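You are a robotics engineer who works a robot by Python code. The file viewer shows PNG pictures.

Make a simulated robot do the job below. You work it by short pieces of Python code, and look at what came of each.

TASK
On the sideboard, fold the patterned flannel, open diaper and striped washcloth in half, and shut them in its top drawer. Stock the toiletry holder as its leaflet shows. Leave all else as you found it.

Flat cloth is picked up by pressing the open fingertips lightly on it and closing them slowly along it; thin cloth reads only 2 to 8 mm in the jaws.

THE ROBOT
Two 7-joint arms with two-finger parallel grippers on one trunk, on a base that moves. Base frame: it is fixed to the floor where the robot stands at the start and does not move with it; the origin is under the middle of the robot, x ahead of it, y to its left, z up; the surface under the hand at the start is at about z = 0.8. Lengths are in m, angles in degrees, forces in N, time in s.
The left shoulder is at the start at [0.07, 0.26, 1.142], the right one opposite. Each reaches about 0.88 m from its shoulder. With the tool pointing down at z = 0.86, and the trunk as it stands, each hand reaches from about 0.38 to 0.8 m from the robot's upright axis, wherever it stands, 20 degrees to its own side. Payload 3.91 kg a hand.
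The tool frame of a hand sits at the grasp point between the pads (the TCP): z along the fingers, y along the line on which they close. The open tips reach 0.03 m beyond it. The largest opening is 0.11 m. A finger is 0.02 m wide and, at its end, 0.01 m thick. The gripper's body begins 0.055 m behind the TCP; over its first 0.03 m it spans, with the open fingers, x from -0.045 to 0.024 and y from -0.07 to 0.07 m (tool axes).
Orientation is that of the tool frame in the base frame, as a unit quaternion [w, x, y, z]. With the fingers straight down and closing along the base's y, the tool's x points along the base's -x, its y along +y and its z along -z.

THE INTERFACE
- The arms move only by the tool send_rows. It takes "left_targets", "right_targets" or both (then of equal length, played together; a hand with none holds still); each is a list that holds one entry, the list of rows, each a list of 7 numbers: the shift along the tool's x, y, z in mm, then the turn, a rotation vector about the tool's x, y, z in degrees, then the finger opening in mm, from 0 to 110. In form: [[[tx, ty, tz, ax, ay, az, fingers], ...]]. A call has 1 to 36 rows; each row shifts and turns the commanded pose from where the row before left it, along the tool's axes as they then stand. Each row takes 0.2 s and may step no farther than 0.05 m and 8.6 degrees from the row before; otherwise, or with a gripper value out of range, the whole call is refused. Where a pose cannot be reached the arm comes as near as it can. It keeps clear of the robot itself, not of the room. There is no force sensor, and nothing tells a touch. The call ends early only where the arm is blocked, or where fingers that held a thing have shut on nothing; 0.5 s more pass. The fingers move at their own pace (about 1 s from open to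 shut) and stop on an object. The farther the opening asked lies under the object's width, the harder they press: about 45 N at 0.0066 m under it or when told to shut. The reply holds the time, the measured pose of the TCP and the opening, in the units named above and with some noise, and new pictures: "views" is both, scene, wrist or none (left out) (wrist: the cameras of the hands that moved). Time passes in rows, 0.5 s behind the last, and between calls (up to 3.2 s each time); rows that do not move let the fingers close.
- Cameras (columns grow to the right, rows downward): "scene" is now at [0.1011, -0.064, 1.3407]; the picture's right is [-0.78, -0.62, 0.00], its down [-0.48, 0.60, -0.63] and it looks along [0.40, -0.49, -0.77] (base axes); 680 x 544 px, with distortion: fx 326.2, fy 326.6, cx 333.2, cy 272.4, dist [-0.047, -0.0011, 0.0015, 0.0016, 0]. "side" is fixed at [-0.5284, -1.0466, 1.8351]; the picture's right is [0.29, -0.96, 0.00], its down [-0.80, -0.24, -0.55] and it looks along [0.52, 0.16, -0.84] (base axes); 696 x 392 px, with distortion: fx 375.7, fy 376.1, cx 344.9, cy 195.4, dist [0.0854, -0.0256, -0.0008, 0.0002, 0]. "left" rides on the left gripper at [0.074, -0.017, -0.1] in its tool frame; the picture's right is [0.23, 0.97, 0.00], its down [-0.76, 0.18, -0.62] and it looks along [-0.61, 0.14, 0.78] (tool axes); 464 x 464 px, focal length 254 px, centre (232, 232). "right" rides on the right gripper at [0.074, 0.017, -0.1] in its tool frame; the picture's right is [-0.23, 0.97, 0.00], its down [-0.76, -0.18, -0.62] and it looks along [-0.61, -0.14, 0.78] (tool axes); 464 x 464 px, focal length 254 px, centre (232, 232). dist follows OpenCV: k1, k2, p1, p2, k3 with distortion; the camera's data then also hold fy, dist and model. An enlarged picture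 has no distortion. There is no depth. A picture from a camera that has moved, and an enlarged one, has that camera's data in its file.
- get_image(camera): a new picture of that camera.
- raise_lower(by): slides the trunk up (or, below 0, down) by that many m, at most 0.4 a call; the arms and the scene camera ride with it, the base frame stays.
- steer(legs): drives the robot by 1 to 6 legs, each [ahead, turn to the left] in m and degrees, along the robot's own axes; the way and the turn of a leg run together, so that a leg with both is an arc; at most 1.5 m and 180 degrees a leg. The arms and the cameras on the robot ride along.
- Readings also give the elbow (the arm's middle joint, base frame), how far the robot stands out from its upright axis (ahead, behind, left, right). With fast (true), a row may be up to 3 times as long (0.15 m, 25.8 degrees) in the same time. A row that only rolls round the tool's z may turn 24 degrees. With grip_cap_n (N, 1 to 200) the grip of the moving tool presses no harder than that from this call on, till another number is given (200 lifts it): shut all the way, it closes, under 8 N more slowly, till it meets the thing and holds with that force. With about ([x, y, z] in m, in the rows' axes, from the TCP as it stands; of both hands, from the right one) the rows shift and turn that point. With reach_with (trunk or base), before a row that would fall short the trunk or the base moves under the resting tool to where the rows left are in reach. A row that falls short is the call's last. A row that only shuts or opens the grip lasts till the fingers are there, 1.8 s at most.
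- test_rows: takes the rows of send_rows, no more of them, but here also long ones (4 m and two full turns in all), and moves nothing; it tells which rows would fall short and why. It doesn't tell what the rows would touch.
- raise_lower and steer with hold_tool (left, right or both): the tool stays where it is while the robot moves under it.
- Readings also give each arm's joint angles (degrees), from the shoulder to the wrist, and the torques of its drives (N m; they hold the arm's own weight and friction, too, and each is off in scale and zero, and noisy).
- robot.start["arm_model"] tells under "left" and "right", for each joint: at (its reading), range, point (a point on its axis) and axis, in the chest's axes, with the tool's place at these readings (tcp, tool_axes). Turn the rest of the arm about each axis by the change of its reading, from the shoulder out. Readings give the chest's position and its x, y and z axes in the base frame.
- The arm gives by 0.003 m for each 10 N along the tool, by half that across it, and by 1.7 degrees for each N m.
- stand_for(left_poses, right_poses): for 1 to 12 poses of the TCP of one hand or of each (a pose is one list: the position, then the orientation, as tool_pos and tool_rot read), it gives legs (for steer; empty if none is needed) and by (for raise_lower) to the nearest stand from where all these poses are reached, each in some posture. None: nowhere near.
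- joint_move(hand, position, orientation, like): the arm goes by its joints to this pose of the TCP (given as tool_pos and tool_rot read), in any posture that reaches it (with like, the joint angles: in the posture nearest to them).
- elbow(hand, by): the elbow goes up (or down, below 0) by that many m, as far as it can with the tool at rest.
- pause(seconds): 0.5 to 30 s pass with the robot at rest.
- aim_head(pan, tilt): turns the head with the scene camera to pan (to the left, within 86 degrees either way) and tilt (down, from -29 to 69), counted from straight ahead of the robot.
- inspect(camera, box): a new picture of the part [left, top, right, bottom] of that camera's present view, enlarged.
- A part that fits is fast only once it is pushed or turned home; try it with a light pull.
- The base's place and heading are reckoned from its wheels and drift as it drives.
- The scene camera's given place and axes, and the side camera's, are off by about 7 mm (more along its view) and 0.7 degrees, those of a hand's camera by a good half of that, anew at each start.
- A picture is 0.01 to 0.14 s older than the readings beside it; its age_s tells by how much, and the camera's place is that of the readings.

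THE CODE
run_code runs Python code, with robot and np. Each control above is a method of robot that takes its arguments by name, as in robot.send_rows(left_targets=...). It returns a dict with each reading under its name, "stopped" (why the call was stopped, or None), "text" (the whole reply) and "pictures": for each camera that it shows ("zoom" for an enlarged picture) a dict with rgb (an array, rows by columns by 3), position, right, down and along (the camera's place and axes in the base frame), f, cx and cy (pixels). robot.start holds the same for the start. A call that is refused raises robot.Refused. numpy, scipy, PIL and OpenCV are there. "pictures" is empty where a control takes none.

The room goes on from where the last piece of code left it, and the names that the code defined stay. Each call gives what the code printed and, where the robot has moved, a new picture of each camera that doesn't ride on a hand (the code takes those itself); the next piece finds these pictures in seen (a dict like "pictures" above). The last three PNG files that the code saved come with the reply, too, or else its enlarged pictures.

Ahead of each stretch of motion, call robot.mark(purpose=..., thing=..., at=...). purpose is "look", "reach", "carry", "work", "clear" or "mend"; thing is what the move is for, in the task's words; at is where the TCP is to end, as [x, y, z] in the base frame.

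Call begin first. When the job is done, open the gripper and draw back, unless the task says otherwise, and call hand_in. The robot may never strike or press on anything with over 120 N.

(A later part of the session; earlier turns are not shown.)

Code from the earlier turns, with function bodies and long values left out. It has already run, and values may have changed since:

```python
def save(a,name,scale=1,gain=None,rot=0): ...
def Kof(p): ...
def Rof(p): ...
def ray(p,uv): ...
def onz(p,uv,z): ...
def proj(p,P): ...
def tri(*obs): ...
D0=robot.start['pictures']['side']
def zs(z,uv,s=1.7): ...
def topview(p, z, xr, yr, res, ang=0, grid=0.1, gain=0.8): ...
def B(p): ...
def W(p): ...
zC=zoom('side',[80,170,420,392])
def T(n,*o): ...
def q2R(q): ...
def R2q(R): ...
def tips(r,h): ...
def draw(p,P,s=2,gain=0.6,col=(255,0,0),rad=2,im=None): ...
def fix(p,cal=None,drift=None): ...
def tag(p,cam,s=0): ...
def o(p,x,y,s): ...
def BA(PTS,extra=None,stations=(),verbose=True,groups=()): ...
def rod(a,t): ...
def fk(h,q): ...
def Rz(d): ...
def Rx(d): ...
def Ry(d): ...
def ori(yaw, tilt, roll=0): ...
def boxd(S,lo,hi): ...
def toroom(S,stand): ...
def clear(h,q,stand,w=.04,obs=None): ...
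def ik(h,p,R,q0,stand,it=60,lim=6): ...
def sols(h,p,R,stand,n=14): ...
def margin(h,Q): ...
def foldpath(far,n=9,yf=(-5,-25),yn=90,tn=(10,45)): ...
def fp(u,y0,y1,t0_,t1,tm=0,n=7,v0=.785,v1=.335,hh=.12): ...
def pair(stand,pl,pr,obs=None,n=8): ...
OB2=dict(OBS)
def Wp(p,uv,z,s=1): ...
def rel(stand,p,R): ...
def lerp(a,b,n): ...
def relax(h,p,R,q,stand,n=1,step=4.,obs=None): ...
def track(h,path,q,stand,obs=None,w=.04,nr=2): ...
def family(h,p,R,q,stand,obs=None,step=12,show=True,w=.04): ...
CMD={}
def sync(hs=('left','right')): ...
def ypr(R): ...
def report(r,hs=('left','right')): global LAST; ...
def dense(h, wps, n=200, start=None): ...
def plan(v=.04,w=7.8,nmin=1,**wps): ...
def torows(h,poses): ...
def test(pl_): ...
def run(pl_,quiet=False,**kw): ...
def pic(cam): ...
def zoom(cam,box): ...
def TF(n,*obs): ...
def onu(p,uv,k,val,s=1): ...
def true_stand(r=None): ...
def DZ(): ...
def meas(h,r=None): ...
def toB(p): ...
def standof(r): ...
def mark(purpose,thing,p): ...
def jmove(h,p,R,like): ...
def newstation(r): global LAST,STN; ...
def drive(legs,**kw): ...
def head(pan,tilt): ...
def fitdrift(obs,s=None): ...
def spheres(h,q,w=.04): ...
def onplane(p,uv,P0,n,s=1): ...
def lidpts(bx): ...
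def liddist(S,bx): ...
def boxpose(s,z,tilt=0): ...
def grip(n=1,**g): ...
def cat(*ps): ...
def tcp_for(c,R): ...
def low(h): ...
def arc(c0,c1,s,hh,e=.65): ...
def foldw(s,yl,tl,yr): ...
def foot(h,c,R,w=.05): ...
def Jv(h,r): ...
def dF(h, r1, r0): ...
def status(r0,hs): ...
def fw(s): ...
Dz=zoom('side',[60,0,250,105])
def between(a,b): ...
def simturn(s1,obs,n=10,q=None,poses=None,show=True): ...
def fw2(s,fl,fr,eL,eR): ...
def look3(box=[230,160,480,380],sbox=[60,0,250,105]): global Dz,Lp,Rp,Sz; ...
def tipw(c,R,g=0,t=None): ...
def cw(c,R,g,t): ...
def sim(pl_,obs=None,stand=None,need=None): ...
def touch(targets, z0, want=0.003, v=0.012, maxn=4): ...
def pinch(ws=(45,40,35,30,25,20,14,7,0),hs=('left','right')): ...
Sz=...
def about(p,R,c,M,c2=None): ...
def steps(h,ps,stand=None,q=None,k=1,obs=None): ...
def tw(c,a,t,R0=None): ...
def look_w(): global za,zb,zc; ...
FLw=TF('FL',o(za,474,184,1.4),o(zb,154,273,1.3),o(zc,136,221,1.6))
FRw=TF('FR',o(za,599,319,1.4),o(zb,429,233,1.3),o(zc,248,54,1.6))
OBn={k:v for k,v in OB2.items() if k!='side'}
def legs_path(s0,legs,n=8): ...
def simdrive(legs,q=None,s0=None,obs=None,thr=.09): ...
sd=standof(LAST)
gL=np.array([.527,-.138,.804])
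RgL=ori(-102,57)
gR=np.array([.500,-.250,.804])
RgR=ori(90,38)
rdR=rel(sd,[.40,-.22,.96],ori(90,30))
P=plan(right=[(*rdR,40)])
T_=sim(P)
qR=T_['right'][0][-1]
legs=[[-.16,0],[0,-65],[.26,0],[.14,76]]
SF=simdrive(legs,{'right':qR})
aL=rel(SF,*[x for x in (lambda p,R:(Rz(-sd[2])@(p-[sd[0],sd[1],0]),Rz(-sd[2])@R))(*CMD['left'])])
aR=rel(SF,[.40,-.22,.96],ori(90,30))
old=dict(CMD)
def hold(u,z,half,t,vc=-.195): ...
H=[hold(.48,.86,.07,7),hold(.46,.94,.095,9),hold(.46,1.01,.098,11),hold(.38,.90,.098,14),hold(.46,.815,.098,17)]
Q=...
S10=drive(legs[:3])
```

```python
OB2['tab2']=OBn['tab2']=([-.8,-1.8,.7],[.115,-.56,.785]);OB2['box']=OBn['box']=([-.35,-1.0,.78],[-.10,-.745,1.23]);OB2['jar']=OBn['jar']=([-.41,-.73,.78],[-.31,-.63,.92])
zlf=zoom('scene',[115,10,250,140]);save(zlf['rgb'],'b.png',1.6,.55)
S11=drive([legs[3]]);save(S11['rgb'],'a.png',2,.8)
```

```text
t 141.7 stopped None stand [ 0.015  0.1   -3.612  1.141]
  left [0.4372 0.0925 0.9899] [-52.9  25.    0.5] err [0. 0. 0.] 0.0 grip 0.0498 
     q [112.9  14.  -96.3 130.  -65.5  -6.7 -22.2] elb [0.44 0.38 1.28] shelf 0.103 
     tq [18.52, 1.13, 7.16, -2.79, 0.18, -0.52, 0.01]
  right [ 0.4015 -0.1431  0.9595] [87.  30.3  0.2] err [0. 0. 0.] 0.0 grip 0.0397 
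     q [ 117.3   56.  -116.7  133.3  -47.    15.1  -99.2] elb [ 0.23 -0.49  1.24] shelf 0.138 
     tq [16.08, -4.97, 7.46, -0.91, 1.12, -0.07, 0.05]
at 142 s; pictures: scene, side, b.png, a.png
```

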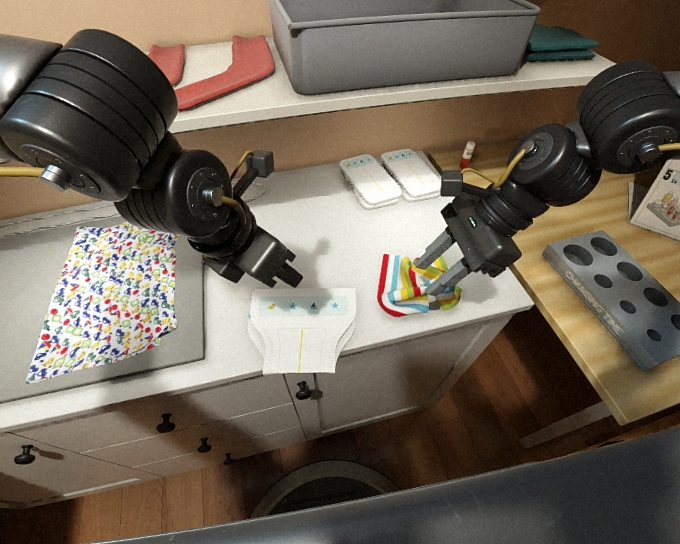

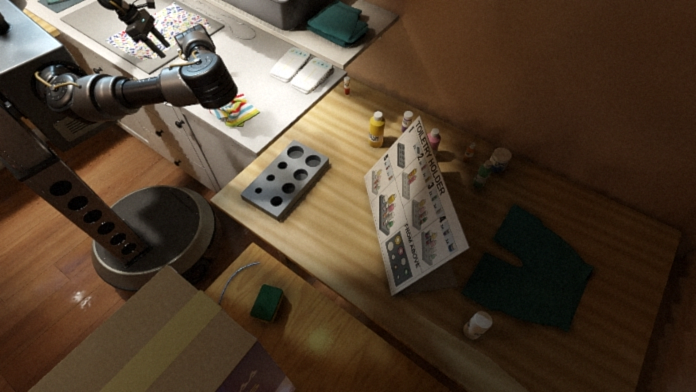

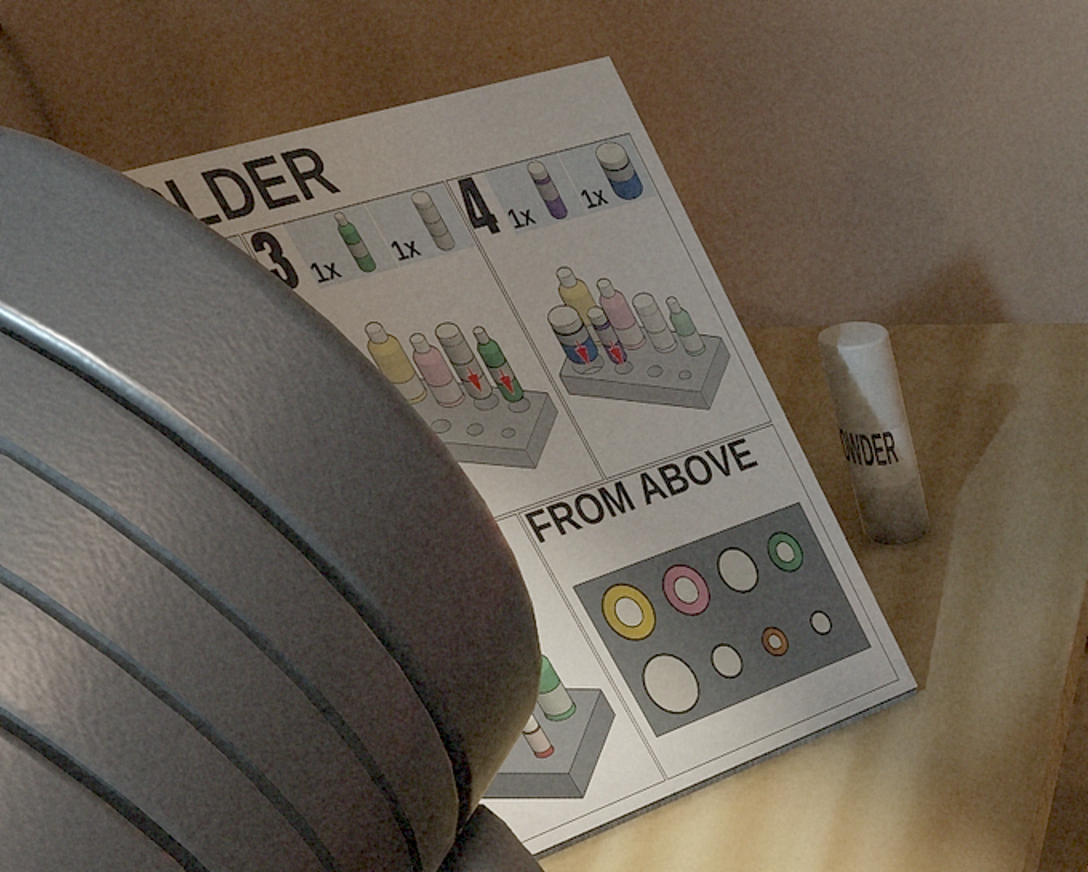

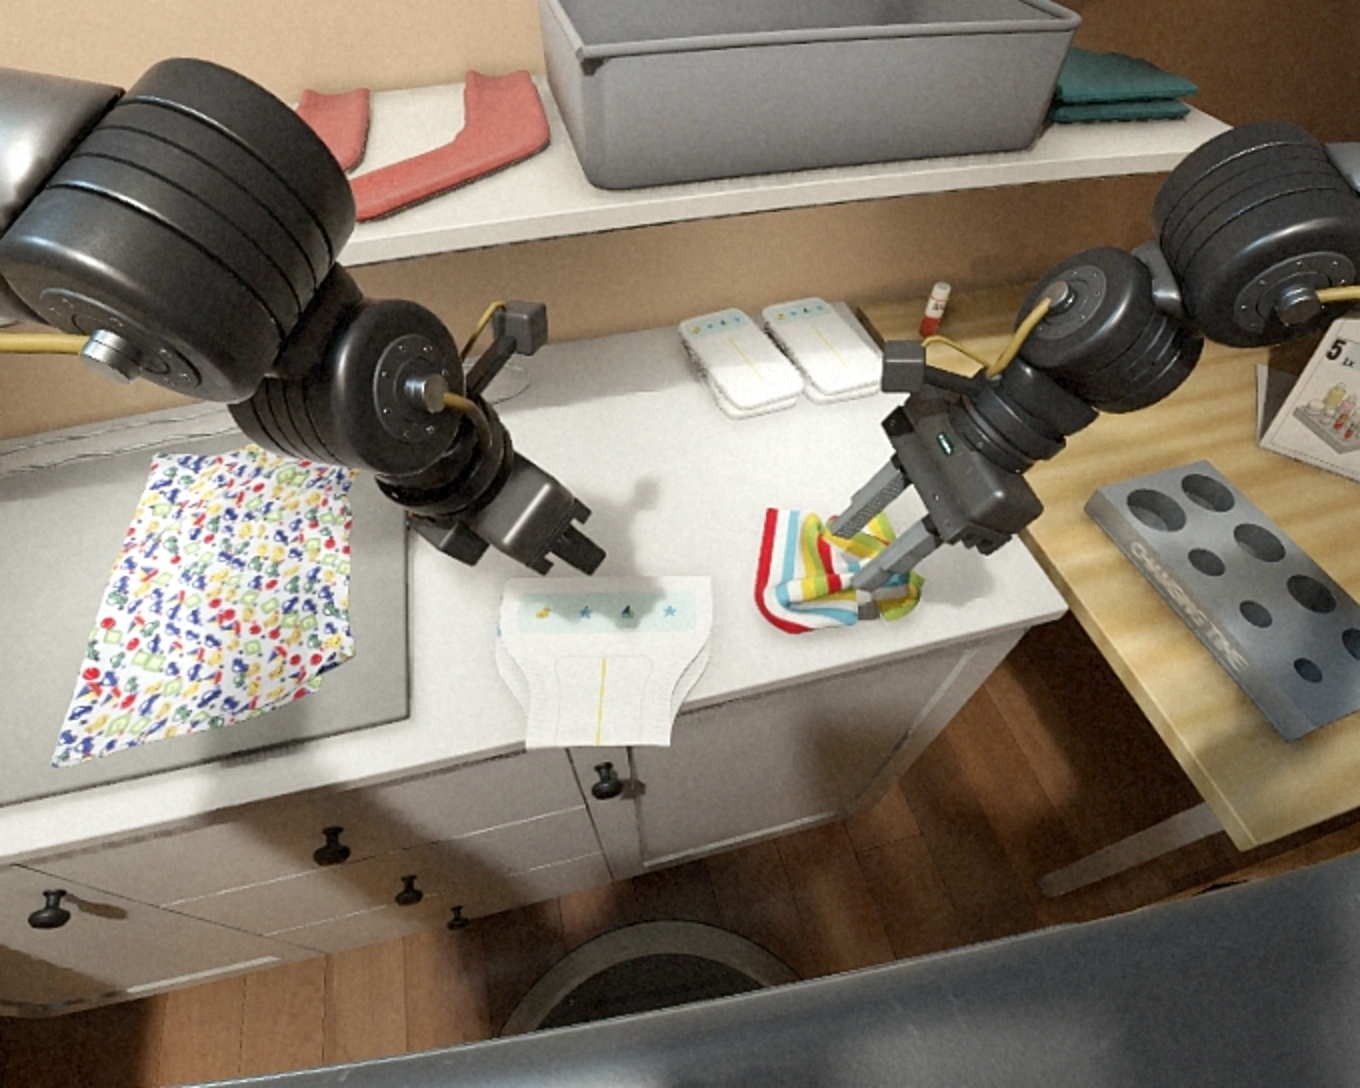

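```python
fitdrift([('k1',o(S11,331,852,2)),('k2',o(S11,405,895,2)),('kL',o(S11,47,914,2)),('kR',o(S11,606,785,2)),('matNR',o(S11,409,717,2)),('sbNR',o(S11,1068,607,2)),(B(FLw),o(S11,766,508,2)),('balm',o(S11,942,287,2))])
gL=np.array([.526,-.138,.804])
P=plan(v=.03,left=[(np.array([.45,-.02,.92]),ori(-88,50),44,2.5),cw(gL+[-.005,0,.035],RgL,44,4.5)],right=[cw(gR+[0,-.003,.035],RgR,40,4.5)]);sim(P,need=.015)
run(P)
Lp=pic('left');Rp=pic('right')
save(np.hstack([draw(fix(Lp),foot('left',gL,RgL,.044),1.6,.9,(0,0,0),3),draw(fix(Rp),foot('right',gR,RgR,.04),1.6,.9,(0,0,0),3)]),'a.png')
```

```text
drift [ 0.0173 -0.0025] 0.21283805433847508 res [-0.6 -1.   0.5  0.1  0.7  0.5  0.9  0.5 -1.5 -0.3 -0.2  0.6  0.4 -0.2 -0.4 -0.2] stand [ 0.013  0.098 -4.787  1.141]
sim left 11 (array([  78.,    3.,  -97.,   75.,  -28.,   16., -113.]), (0.032, 'shelf'), 14)
sim right 11 (array([ 103.,   55., -124.,   95.,  -40.,   35., -136.]), (0.067, 'shelf'), 13)
  between arms 0.134
t 144.3 stopped None stand [ 0.013  0.099 -4.787  1.142]
  left [ 0.5251 -0.1196  0.8629] [-102.4   57.    -0.2] err [ 0.2 -0.   0.5] 0.3 grip 0.0437 
     q [  78.5    3.   -97.5   74.4  -27.6   16.6 -112.5] elb [0.46 0.31 1.06] shelf 0.031 
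     tq [24.41, -0.66, 9.13, 1.93, 1.65, 0.36, -0.03]
  right [ 0.5008 -0.2632  0.8676] [90.3 37.8  0.2] err [ 0.8 -0.1  0.4] 0.3 grip 0.0397 
     q [ 103.1   55.1 -124.3   95.2  -41.    35.3 -136.5] elb [ 0.25 -0.48  1.18] shelf 0.068 
     tq [19.86, -2.9, 8.24, -0.79, 0.76, 0.51, -0.02]
at 144 s; pictures: scene, side, a.png
```

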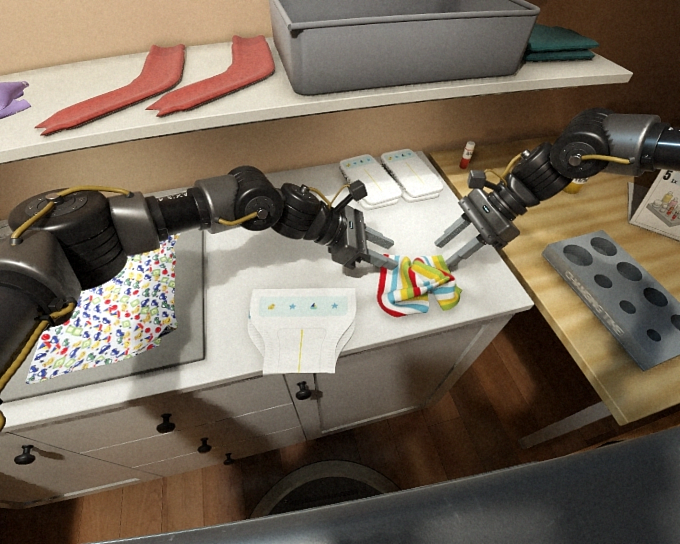

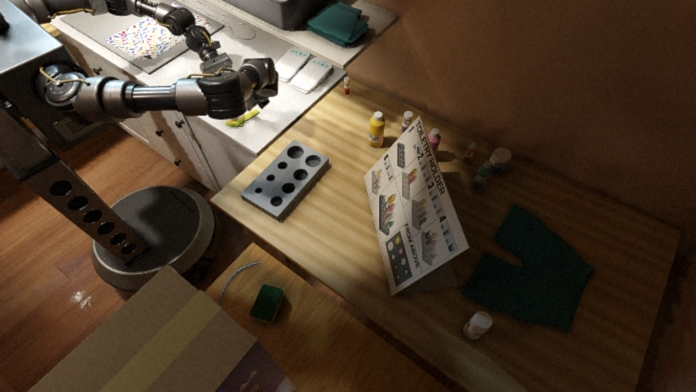

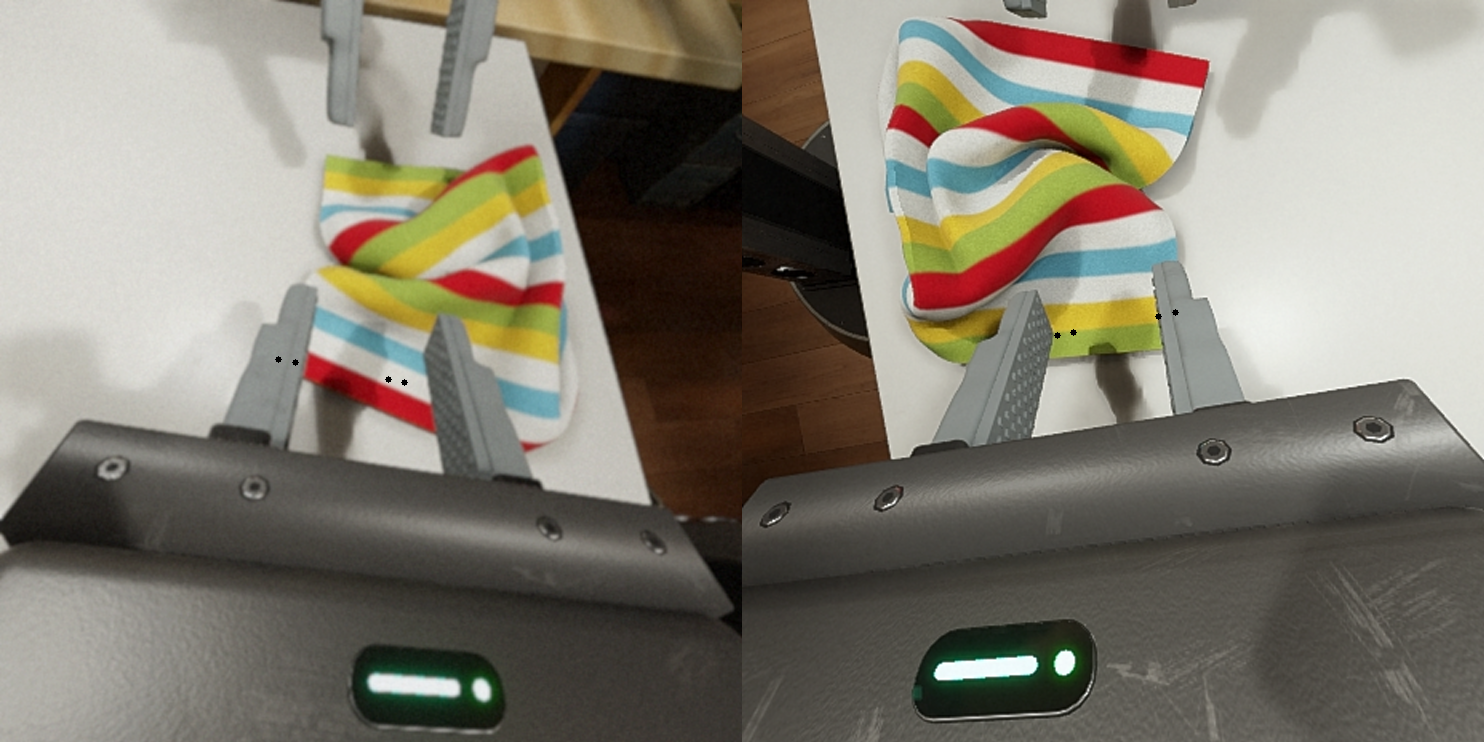

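```python
FL2=Wp(Rp,(1209-742,61),.804,1.6);FR2=Wp(Lp,(326,155),.804,1.6)
e1=Wp(Lp,(306,378),.804,1.6);e2=Wp(Lp,(432,431),.804,1.6);g1=Wp(Rp,(1050-742,358),.804,1.6);g2=Wp(Rp,(1160-742,351),.804,1.6)
print(FL2,FLw,FR2,FRw,'\n',e1,e2,g1,g2)
d=(e2-e1)/np.linalg.norm(e2-e1);nn=np.array([-d[1],d[0],0]);print(d,nn)
c0=e1+d*((FL2-e1)@d)
gL=c0+d*.035+nn*.013;gR=np.array([FR2[0]-.031,(g1[1]+g2[1])/2+.011,.804]);print(gL,gR)
zc_=touch({'left':(gL,RgL,44),'right':(gR,RgR,40)},.801,maxn=2);print(zc_)
Lp=pic('left');Rp=pic('right');save(np.hstack([Lp['rgb'],Rp['rgb']]),'a.png',1.6)
```

```text
[ 0.561  -0.1447  0.804 ] [ 0.5621 -0.1429  0.8034] [ 0.5271 -0.2636  0.804 ] [ 0.528  -0.2626  0.8044] 
 [ 0.543  -0.1348  0.804 ] [ 0.4858 -0.1074  0.804 ] [ 0.467 -0.26   0.804] [ 0.5183 -0.2659  0.804 ]
[-0.9023  0.4311  0.    ] [-0.4311 -0.9023  0.    ]
[ 0.5243 -0.1403  0.804 ] [ 0.4961 -0.2519  0.804 ]
  left tip [ 0.5237 -0.1401  0.8039] err [-0.5  0.3  2.8] dF [1.  1.6 6.1] grip 0.0437
  right tip [ 0.4965 -0.2514  0.8043] err [0.4 0.6 3.4] dF [ 0.2 -1.6  7.5] grip 0.0397
{'left': np.float64(0.8037942841633848), 'right': np.float64(0.8043544756541472)}
at 146 s; pictures: scene, side, a.png
```

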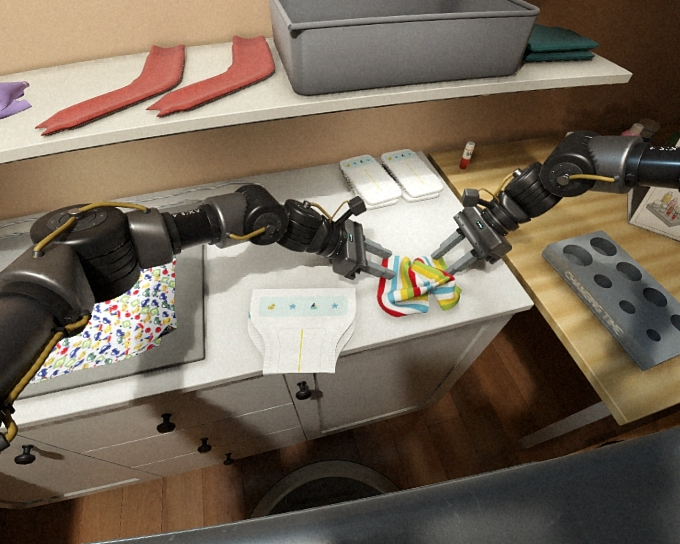

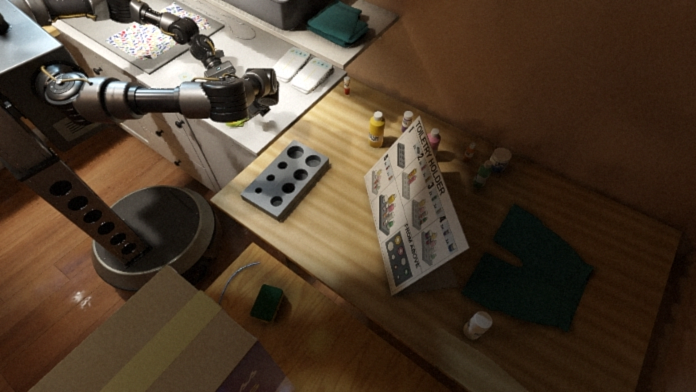

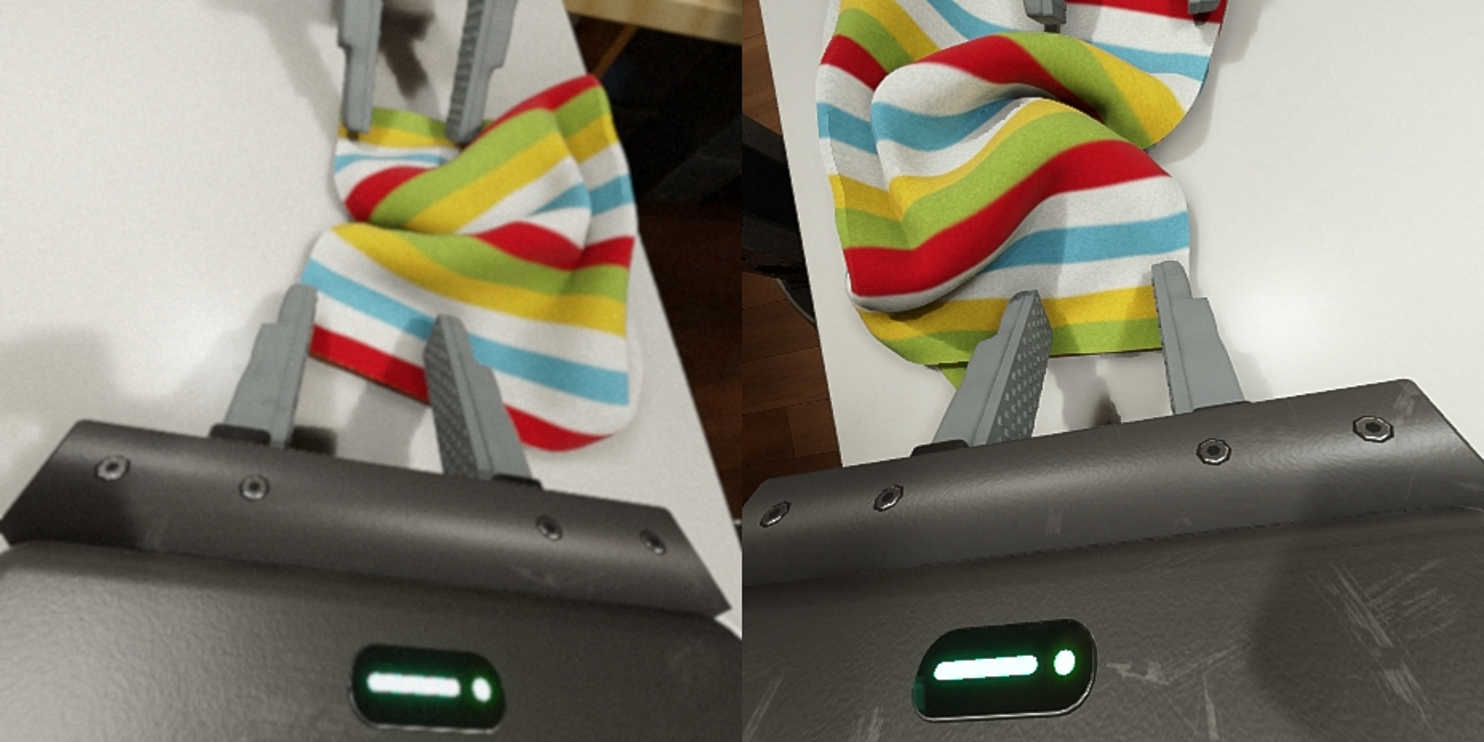

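```python
pinch((35,30,25,20,14,7,0))
look3([330,200,500,340],[195,70,295,140])
```

```text
left tip [ 0.5235 -0.1401  0.8037] err [-0.9  0.5  2.5] dF [-1.6 -1.   1.1] grip 0.0061
  right tip [ 0.4961 -0.2509  0.8042] err [-0.1  0.8  3.2] dF [-2.4  1.7  0.7] grip 0.0069
at 153 s; pictures: scene, side, a.png, b.png, c.png
```

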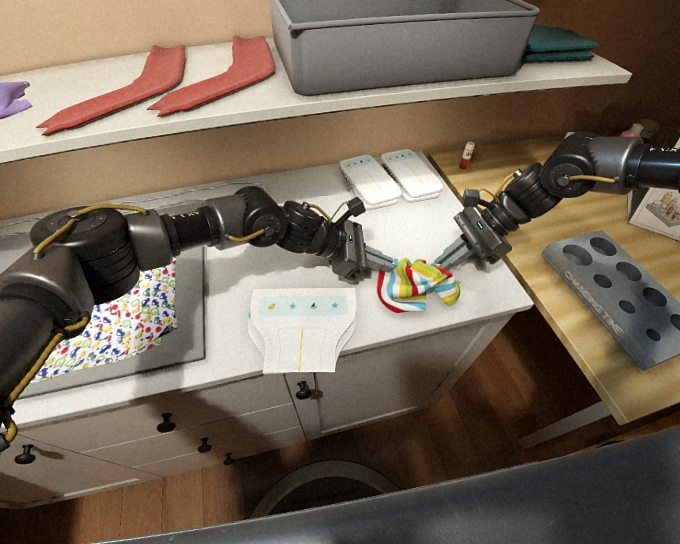

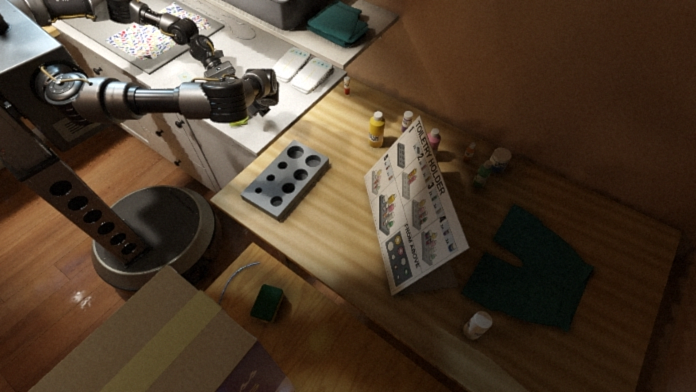

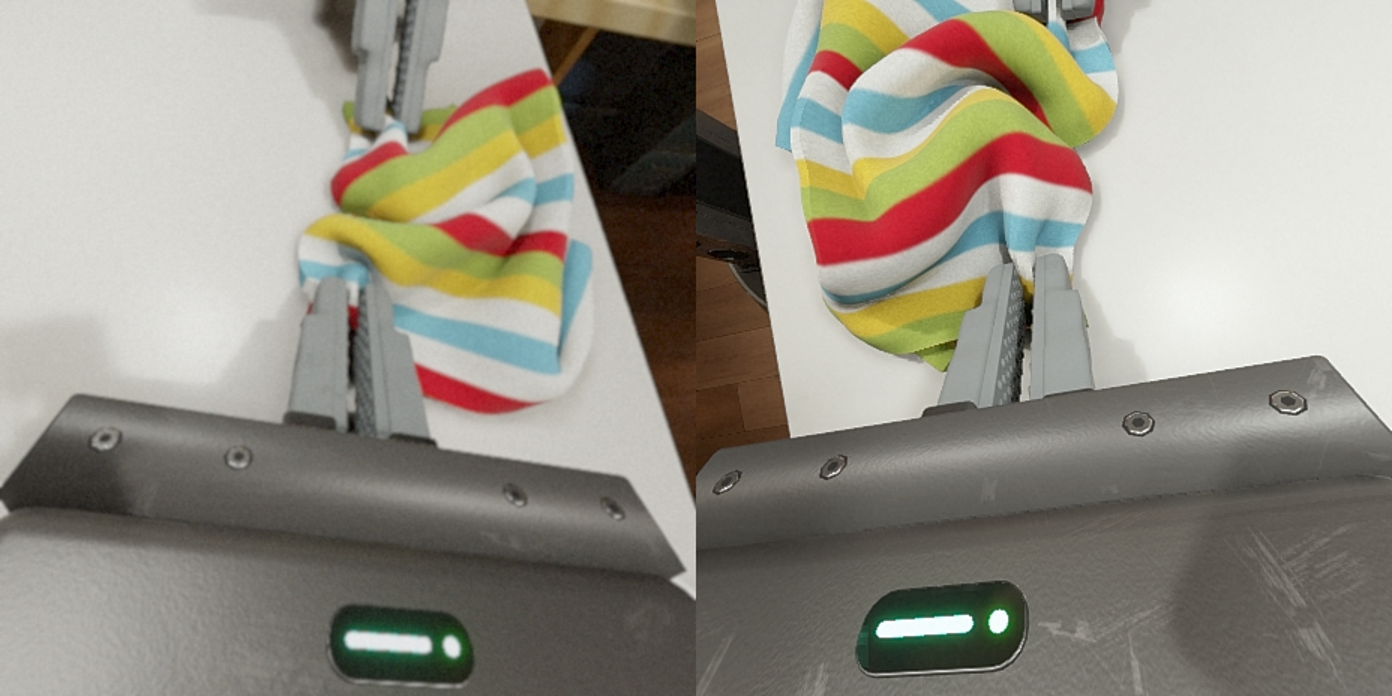

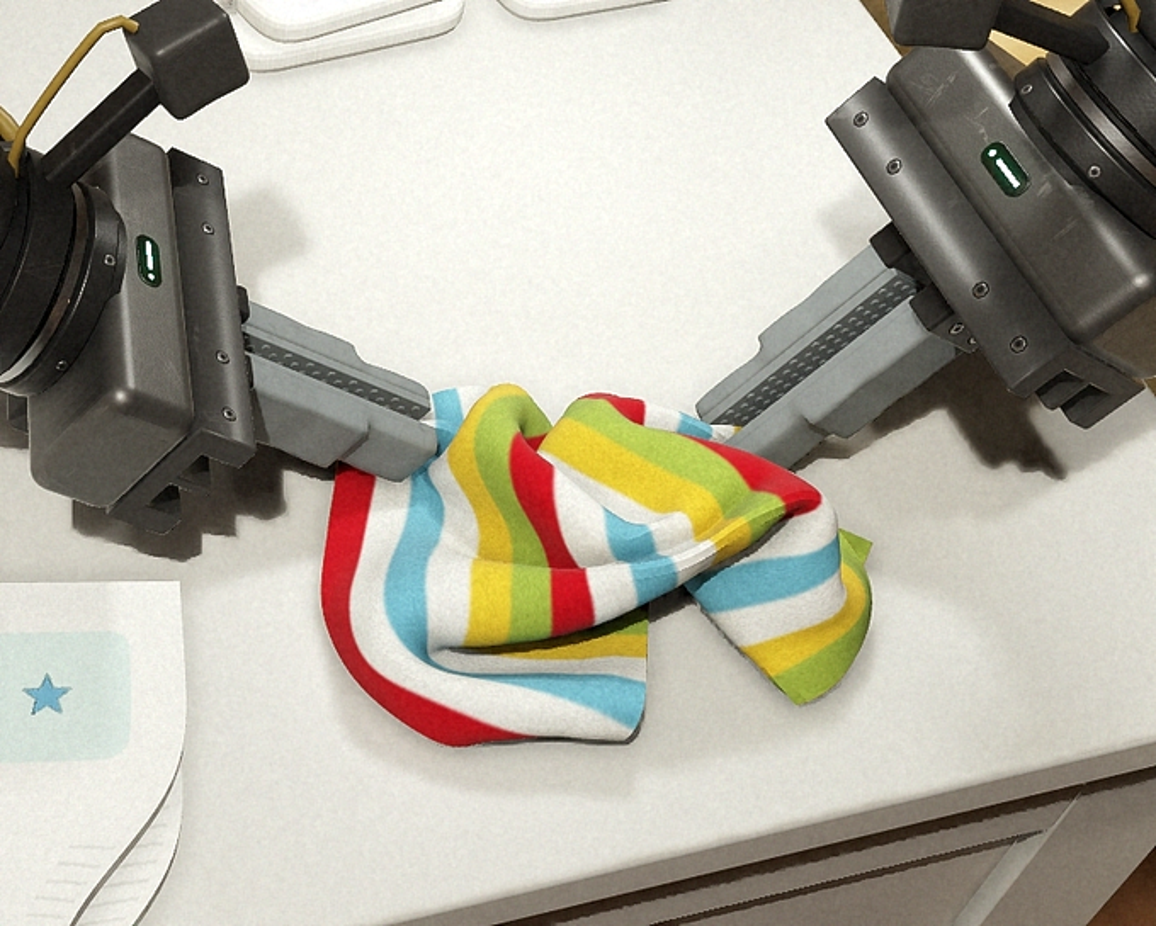

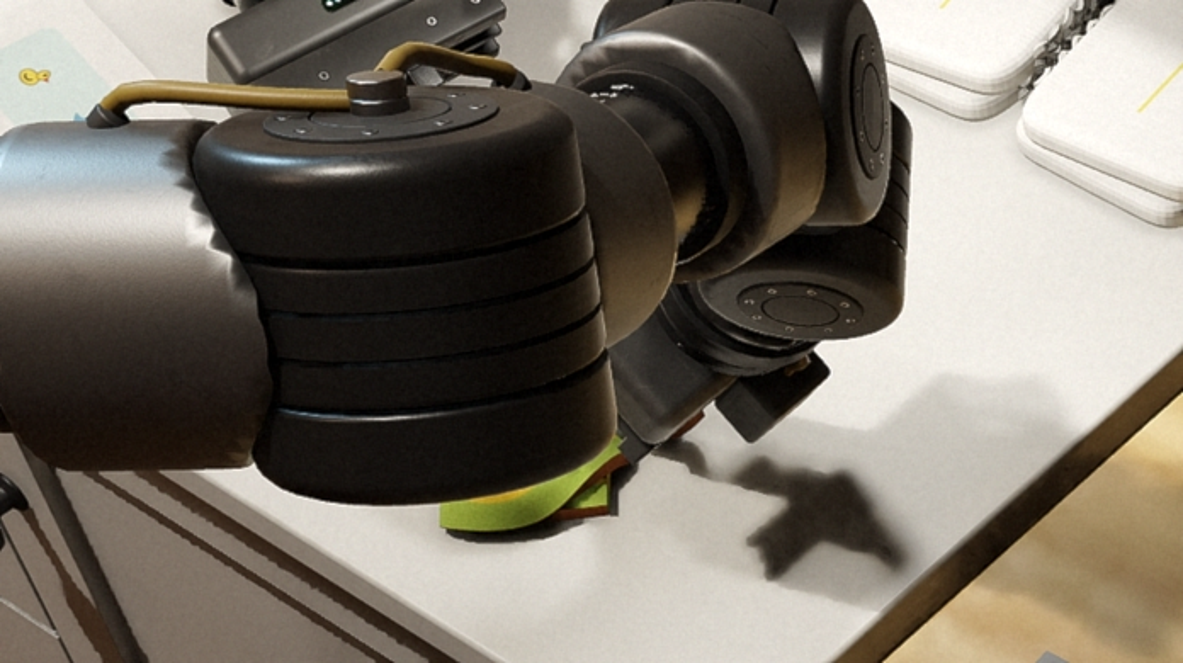

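```python
RhL=ori(-80,56)
def hold(u,z,half,t,vc=-.20,Rl=None,Rr=None):return cw([u,vc+half,z],RhL if Rl is None else Rl,0,t),cw([u,vc-half,z],RgR if Rr is None else Rr,0,t)
H=[(cw([.515,-.135,.835],ori(-97,57),0,1),cw([.497,-.258,.835],RgR,0,1)),hold(.49,.885,.082,2.5,Rl=ori(-86,56)),hold(.478,.95,.093,4.3),hold(.475,1.0,.096,5.8)]
P=plan(v=.022,left=[x[0] for x in H],right=[x[1] for x in H]);sim(P,need=.015);run(P)
look3([330,160,560,340],[185,45,315,140])
```

```text
sim left 11 (array([ 92.,  11., -85., 110., -42., -17., -73.]), (0.046, 'shelf'), 26)
sim right 11 (array([ 126.,   60., -124.,   96.,  -61.,   49., -139.]), (0.047, 'shelf'), 22)
  between arms 0.135
t 155.7 stopped None stand [ 0.013  0.098 -4.787  1.142]
  left [ 0.4717 -0.0853  1.024 ] [-80.3  56.3  -0.1] err [-0.1  0.6  0.3] 0.4 grip 0.004 
     q [ 91.6  10.9 -84.6 110.1 -41.7 -17.3 -73.4] elb [0.47 0.36 1.16] shelf 0.049 
     tq [21.14, 1.4, 9.31, -0.38, 1.47, -0.32, 0.02]
  right [ 0.4757 -0.3057  1.0289] [90.1 38.1  0.1] err [0.7 0.5 0.7] 0.1 grip 0.004 
     q [ 126.1   60.4 -124.    96.9  -61.    48.7 -138.3] elb [ 0.2  -0.5   1.25] shelf 0.048 
     tq [16.54, -8.63, 8.07, -2.28, 0.83, 0.55, -0.05]
at 156 s; pictures: scene, side, a.png, b.png, c.png
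```

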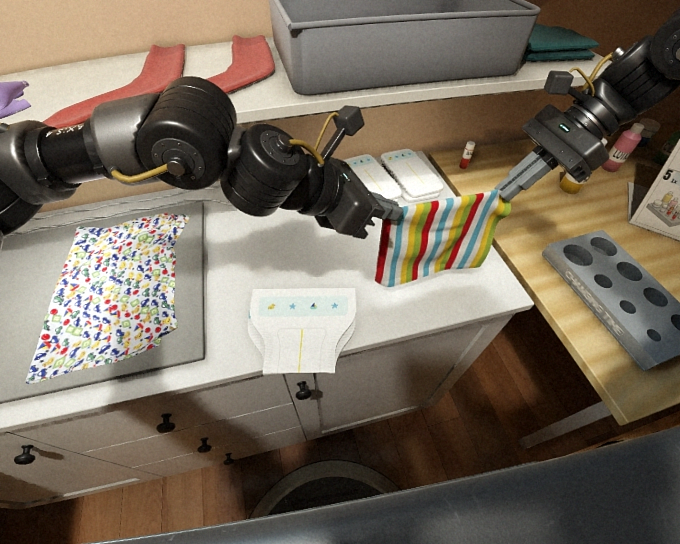

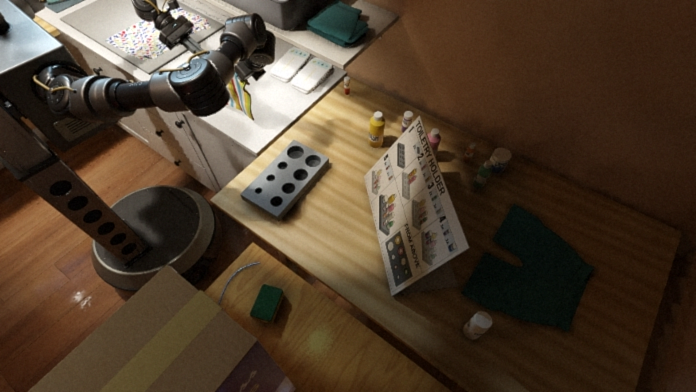

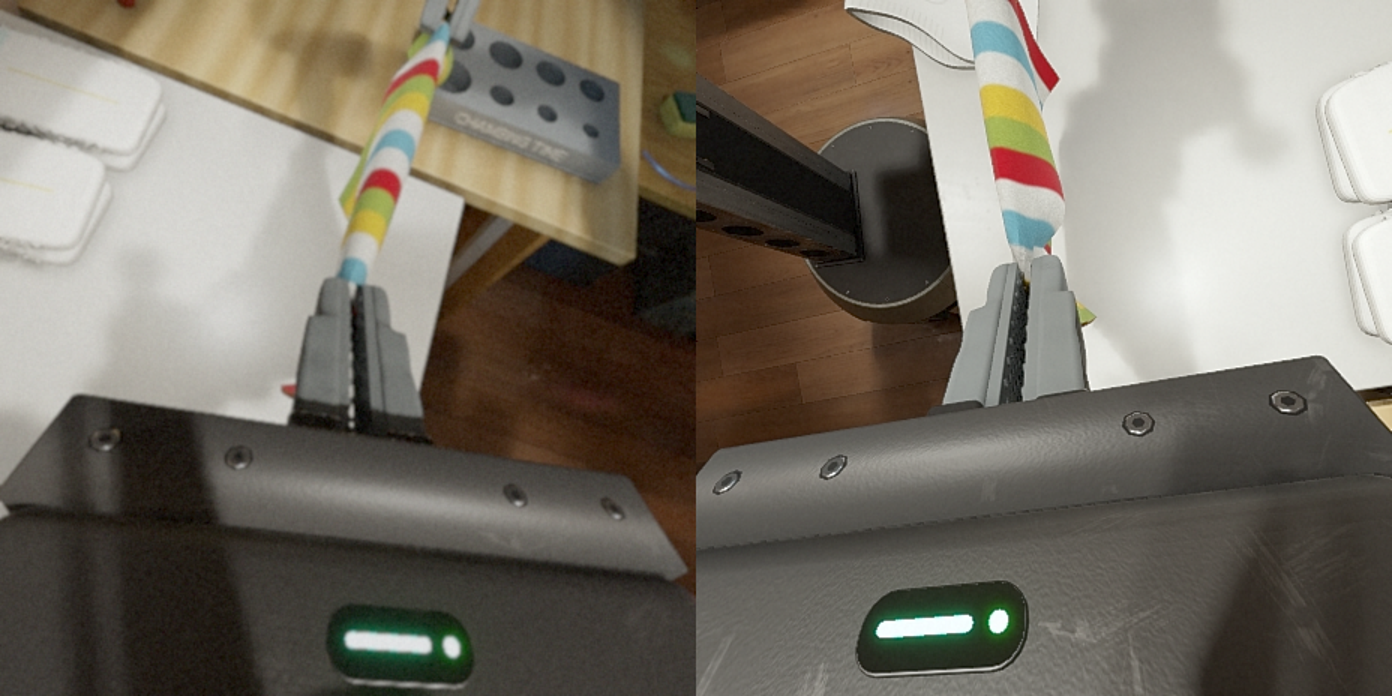

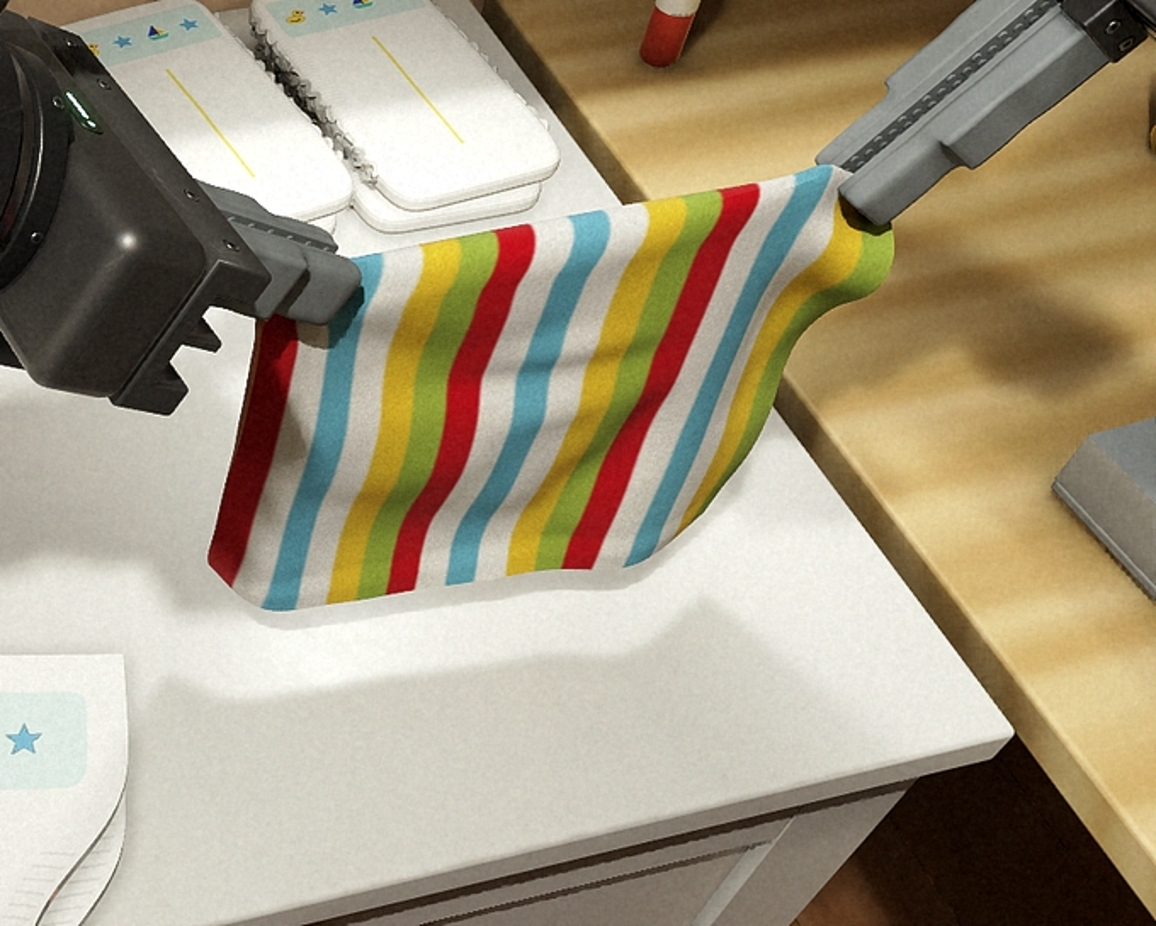

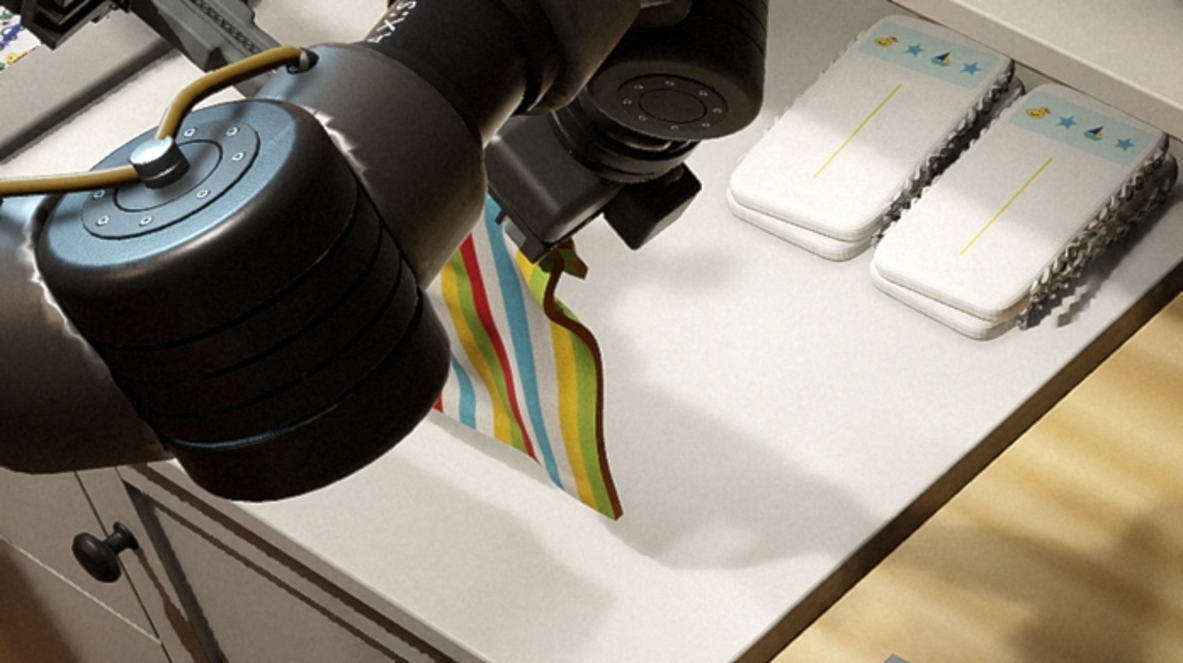

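```python
TF('blue bottom',o(Sz,642,564,1.7),o(Dz,555,480,1.7))
H=[hold(.494,.996,.096,1),hold(.487,.977,.096,2),hold(.44,.935,.096,4.5),hold(.392,.89,.096,7)]
P=plan(v=.018,left=[x[0] for x in H],right=[x[1] for x in H]);sim(P,need=.015)
mark('work','striped washcloth',tcp_for([.455,-.296,.815],RgR))
run(P)
look3([330,200,560,380],[185,45,315,140])
```

```text
blue bottom [ 0.4613 -0.2617  0.8394] [0.0015, 0.0015]
sim left 11 (array([ 78.,   8., -93., 120., -35., -37., -79.]), (0.049, 'shelf'), 24)
sim right 11 (array([ 118.,   74., -127.,  113.,  -54.,   34., -139.]), (0.031, 'shelf'), 20)
  between arms 0.212
t 158.8 stopped None stand [ 0.013  0.099 -4.787  1.14 ]
  left [ 0.3883 -0.0848  0.914 ] [-80.1  56.3  -0.1] err [-0.6  1.1  0.3] 0.3 grip 0.004 
     q [ 78.1   8.3 -93.2 120.  -34.7 -37.3 -79.6] elb [0.46 0.34 1.06] shelf 0.062 
     tq [19.03, -0.29, 9.05, 2.17, 1.51, -0.12, -0.02]
  right [ 0.3928 -0.3057  0.9188] [90.2 37.8  0.3] err [0.8 0.4 0.6] 0.3 grip 0.004 
     q [ 117.1   74.  -125.1  113.6  -55.4   33.8 -139.1] elb [ 0.14 -0.54  1.18] holder 0.12 
     tq [12.55, -7.55, 7.79, -0.52, 0.62, 0.49, -0.08]
at 159 s; pictures: scene, side, a.png, b.png, c.png
```

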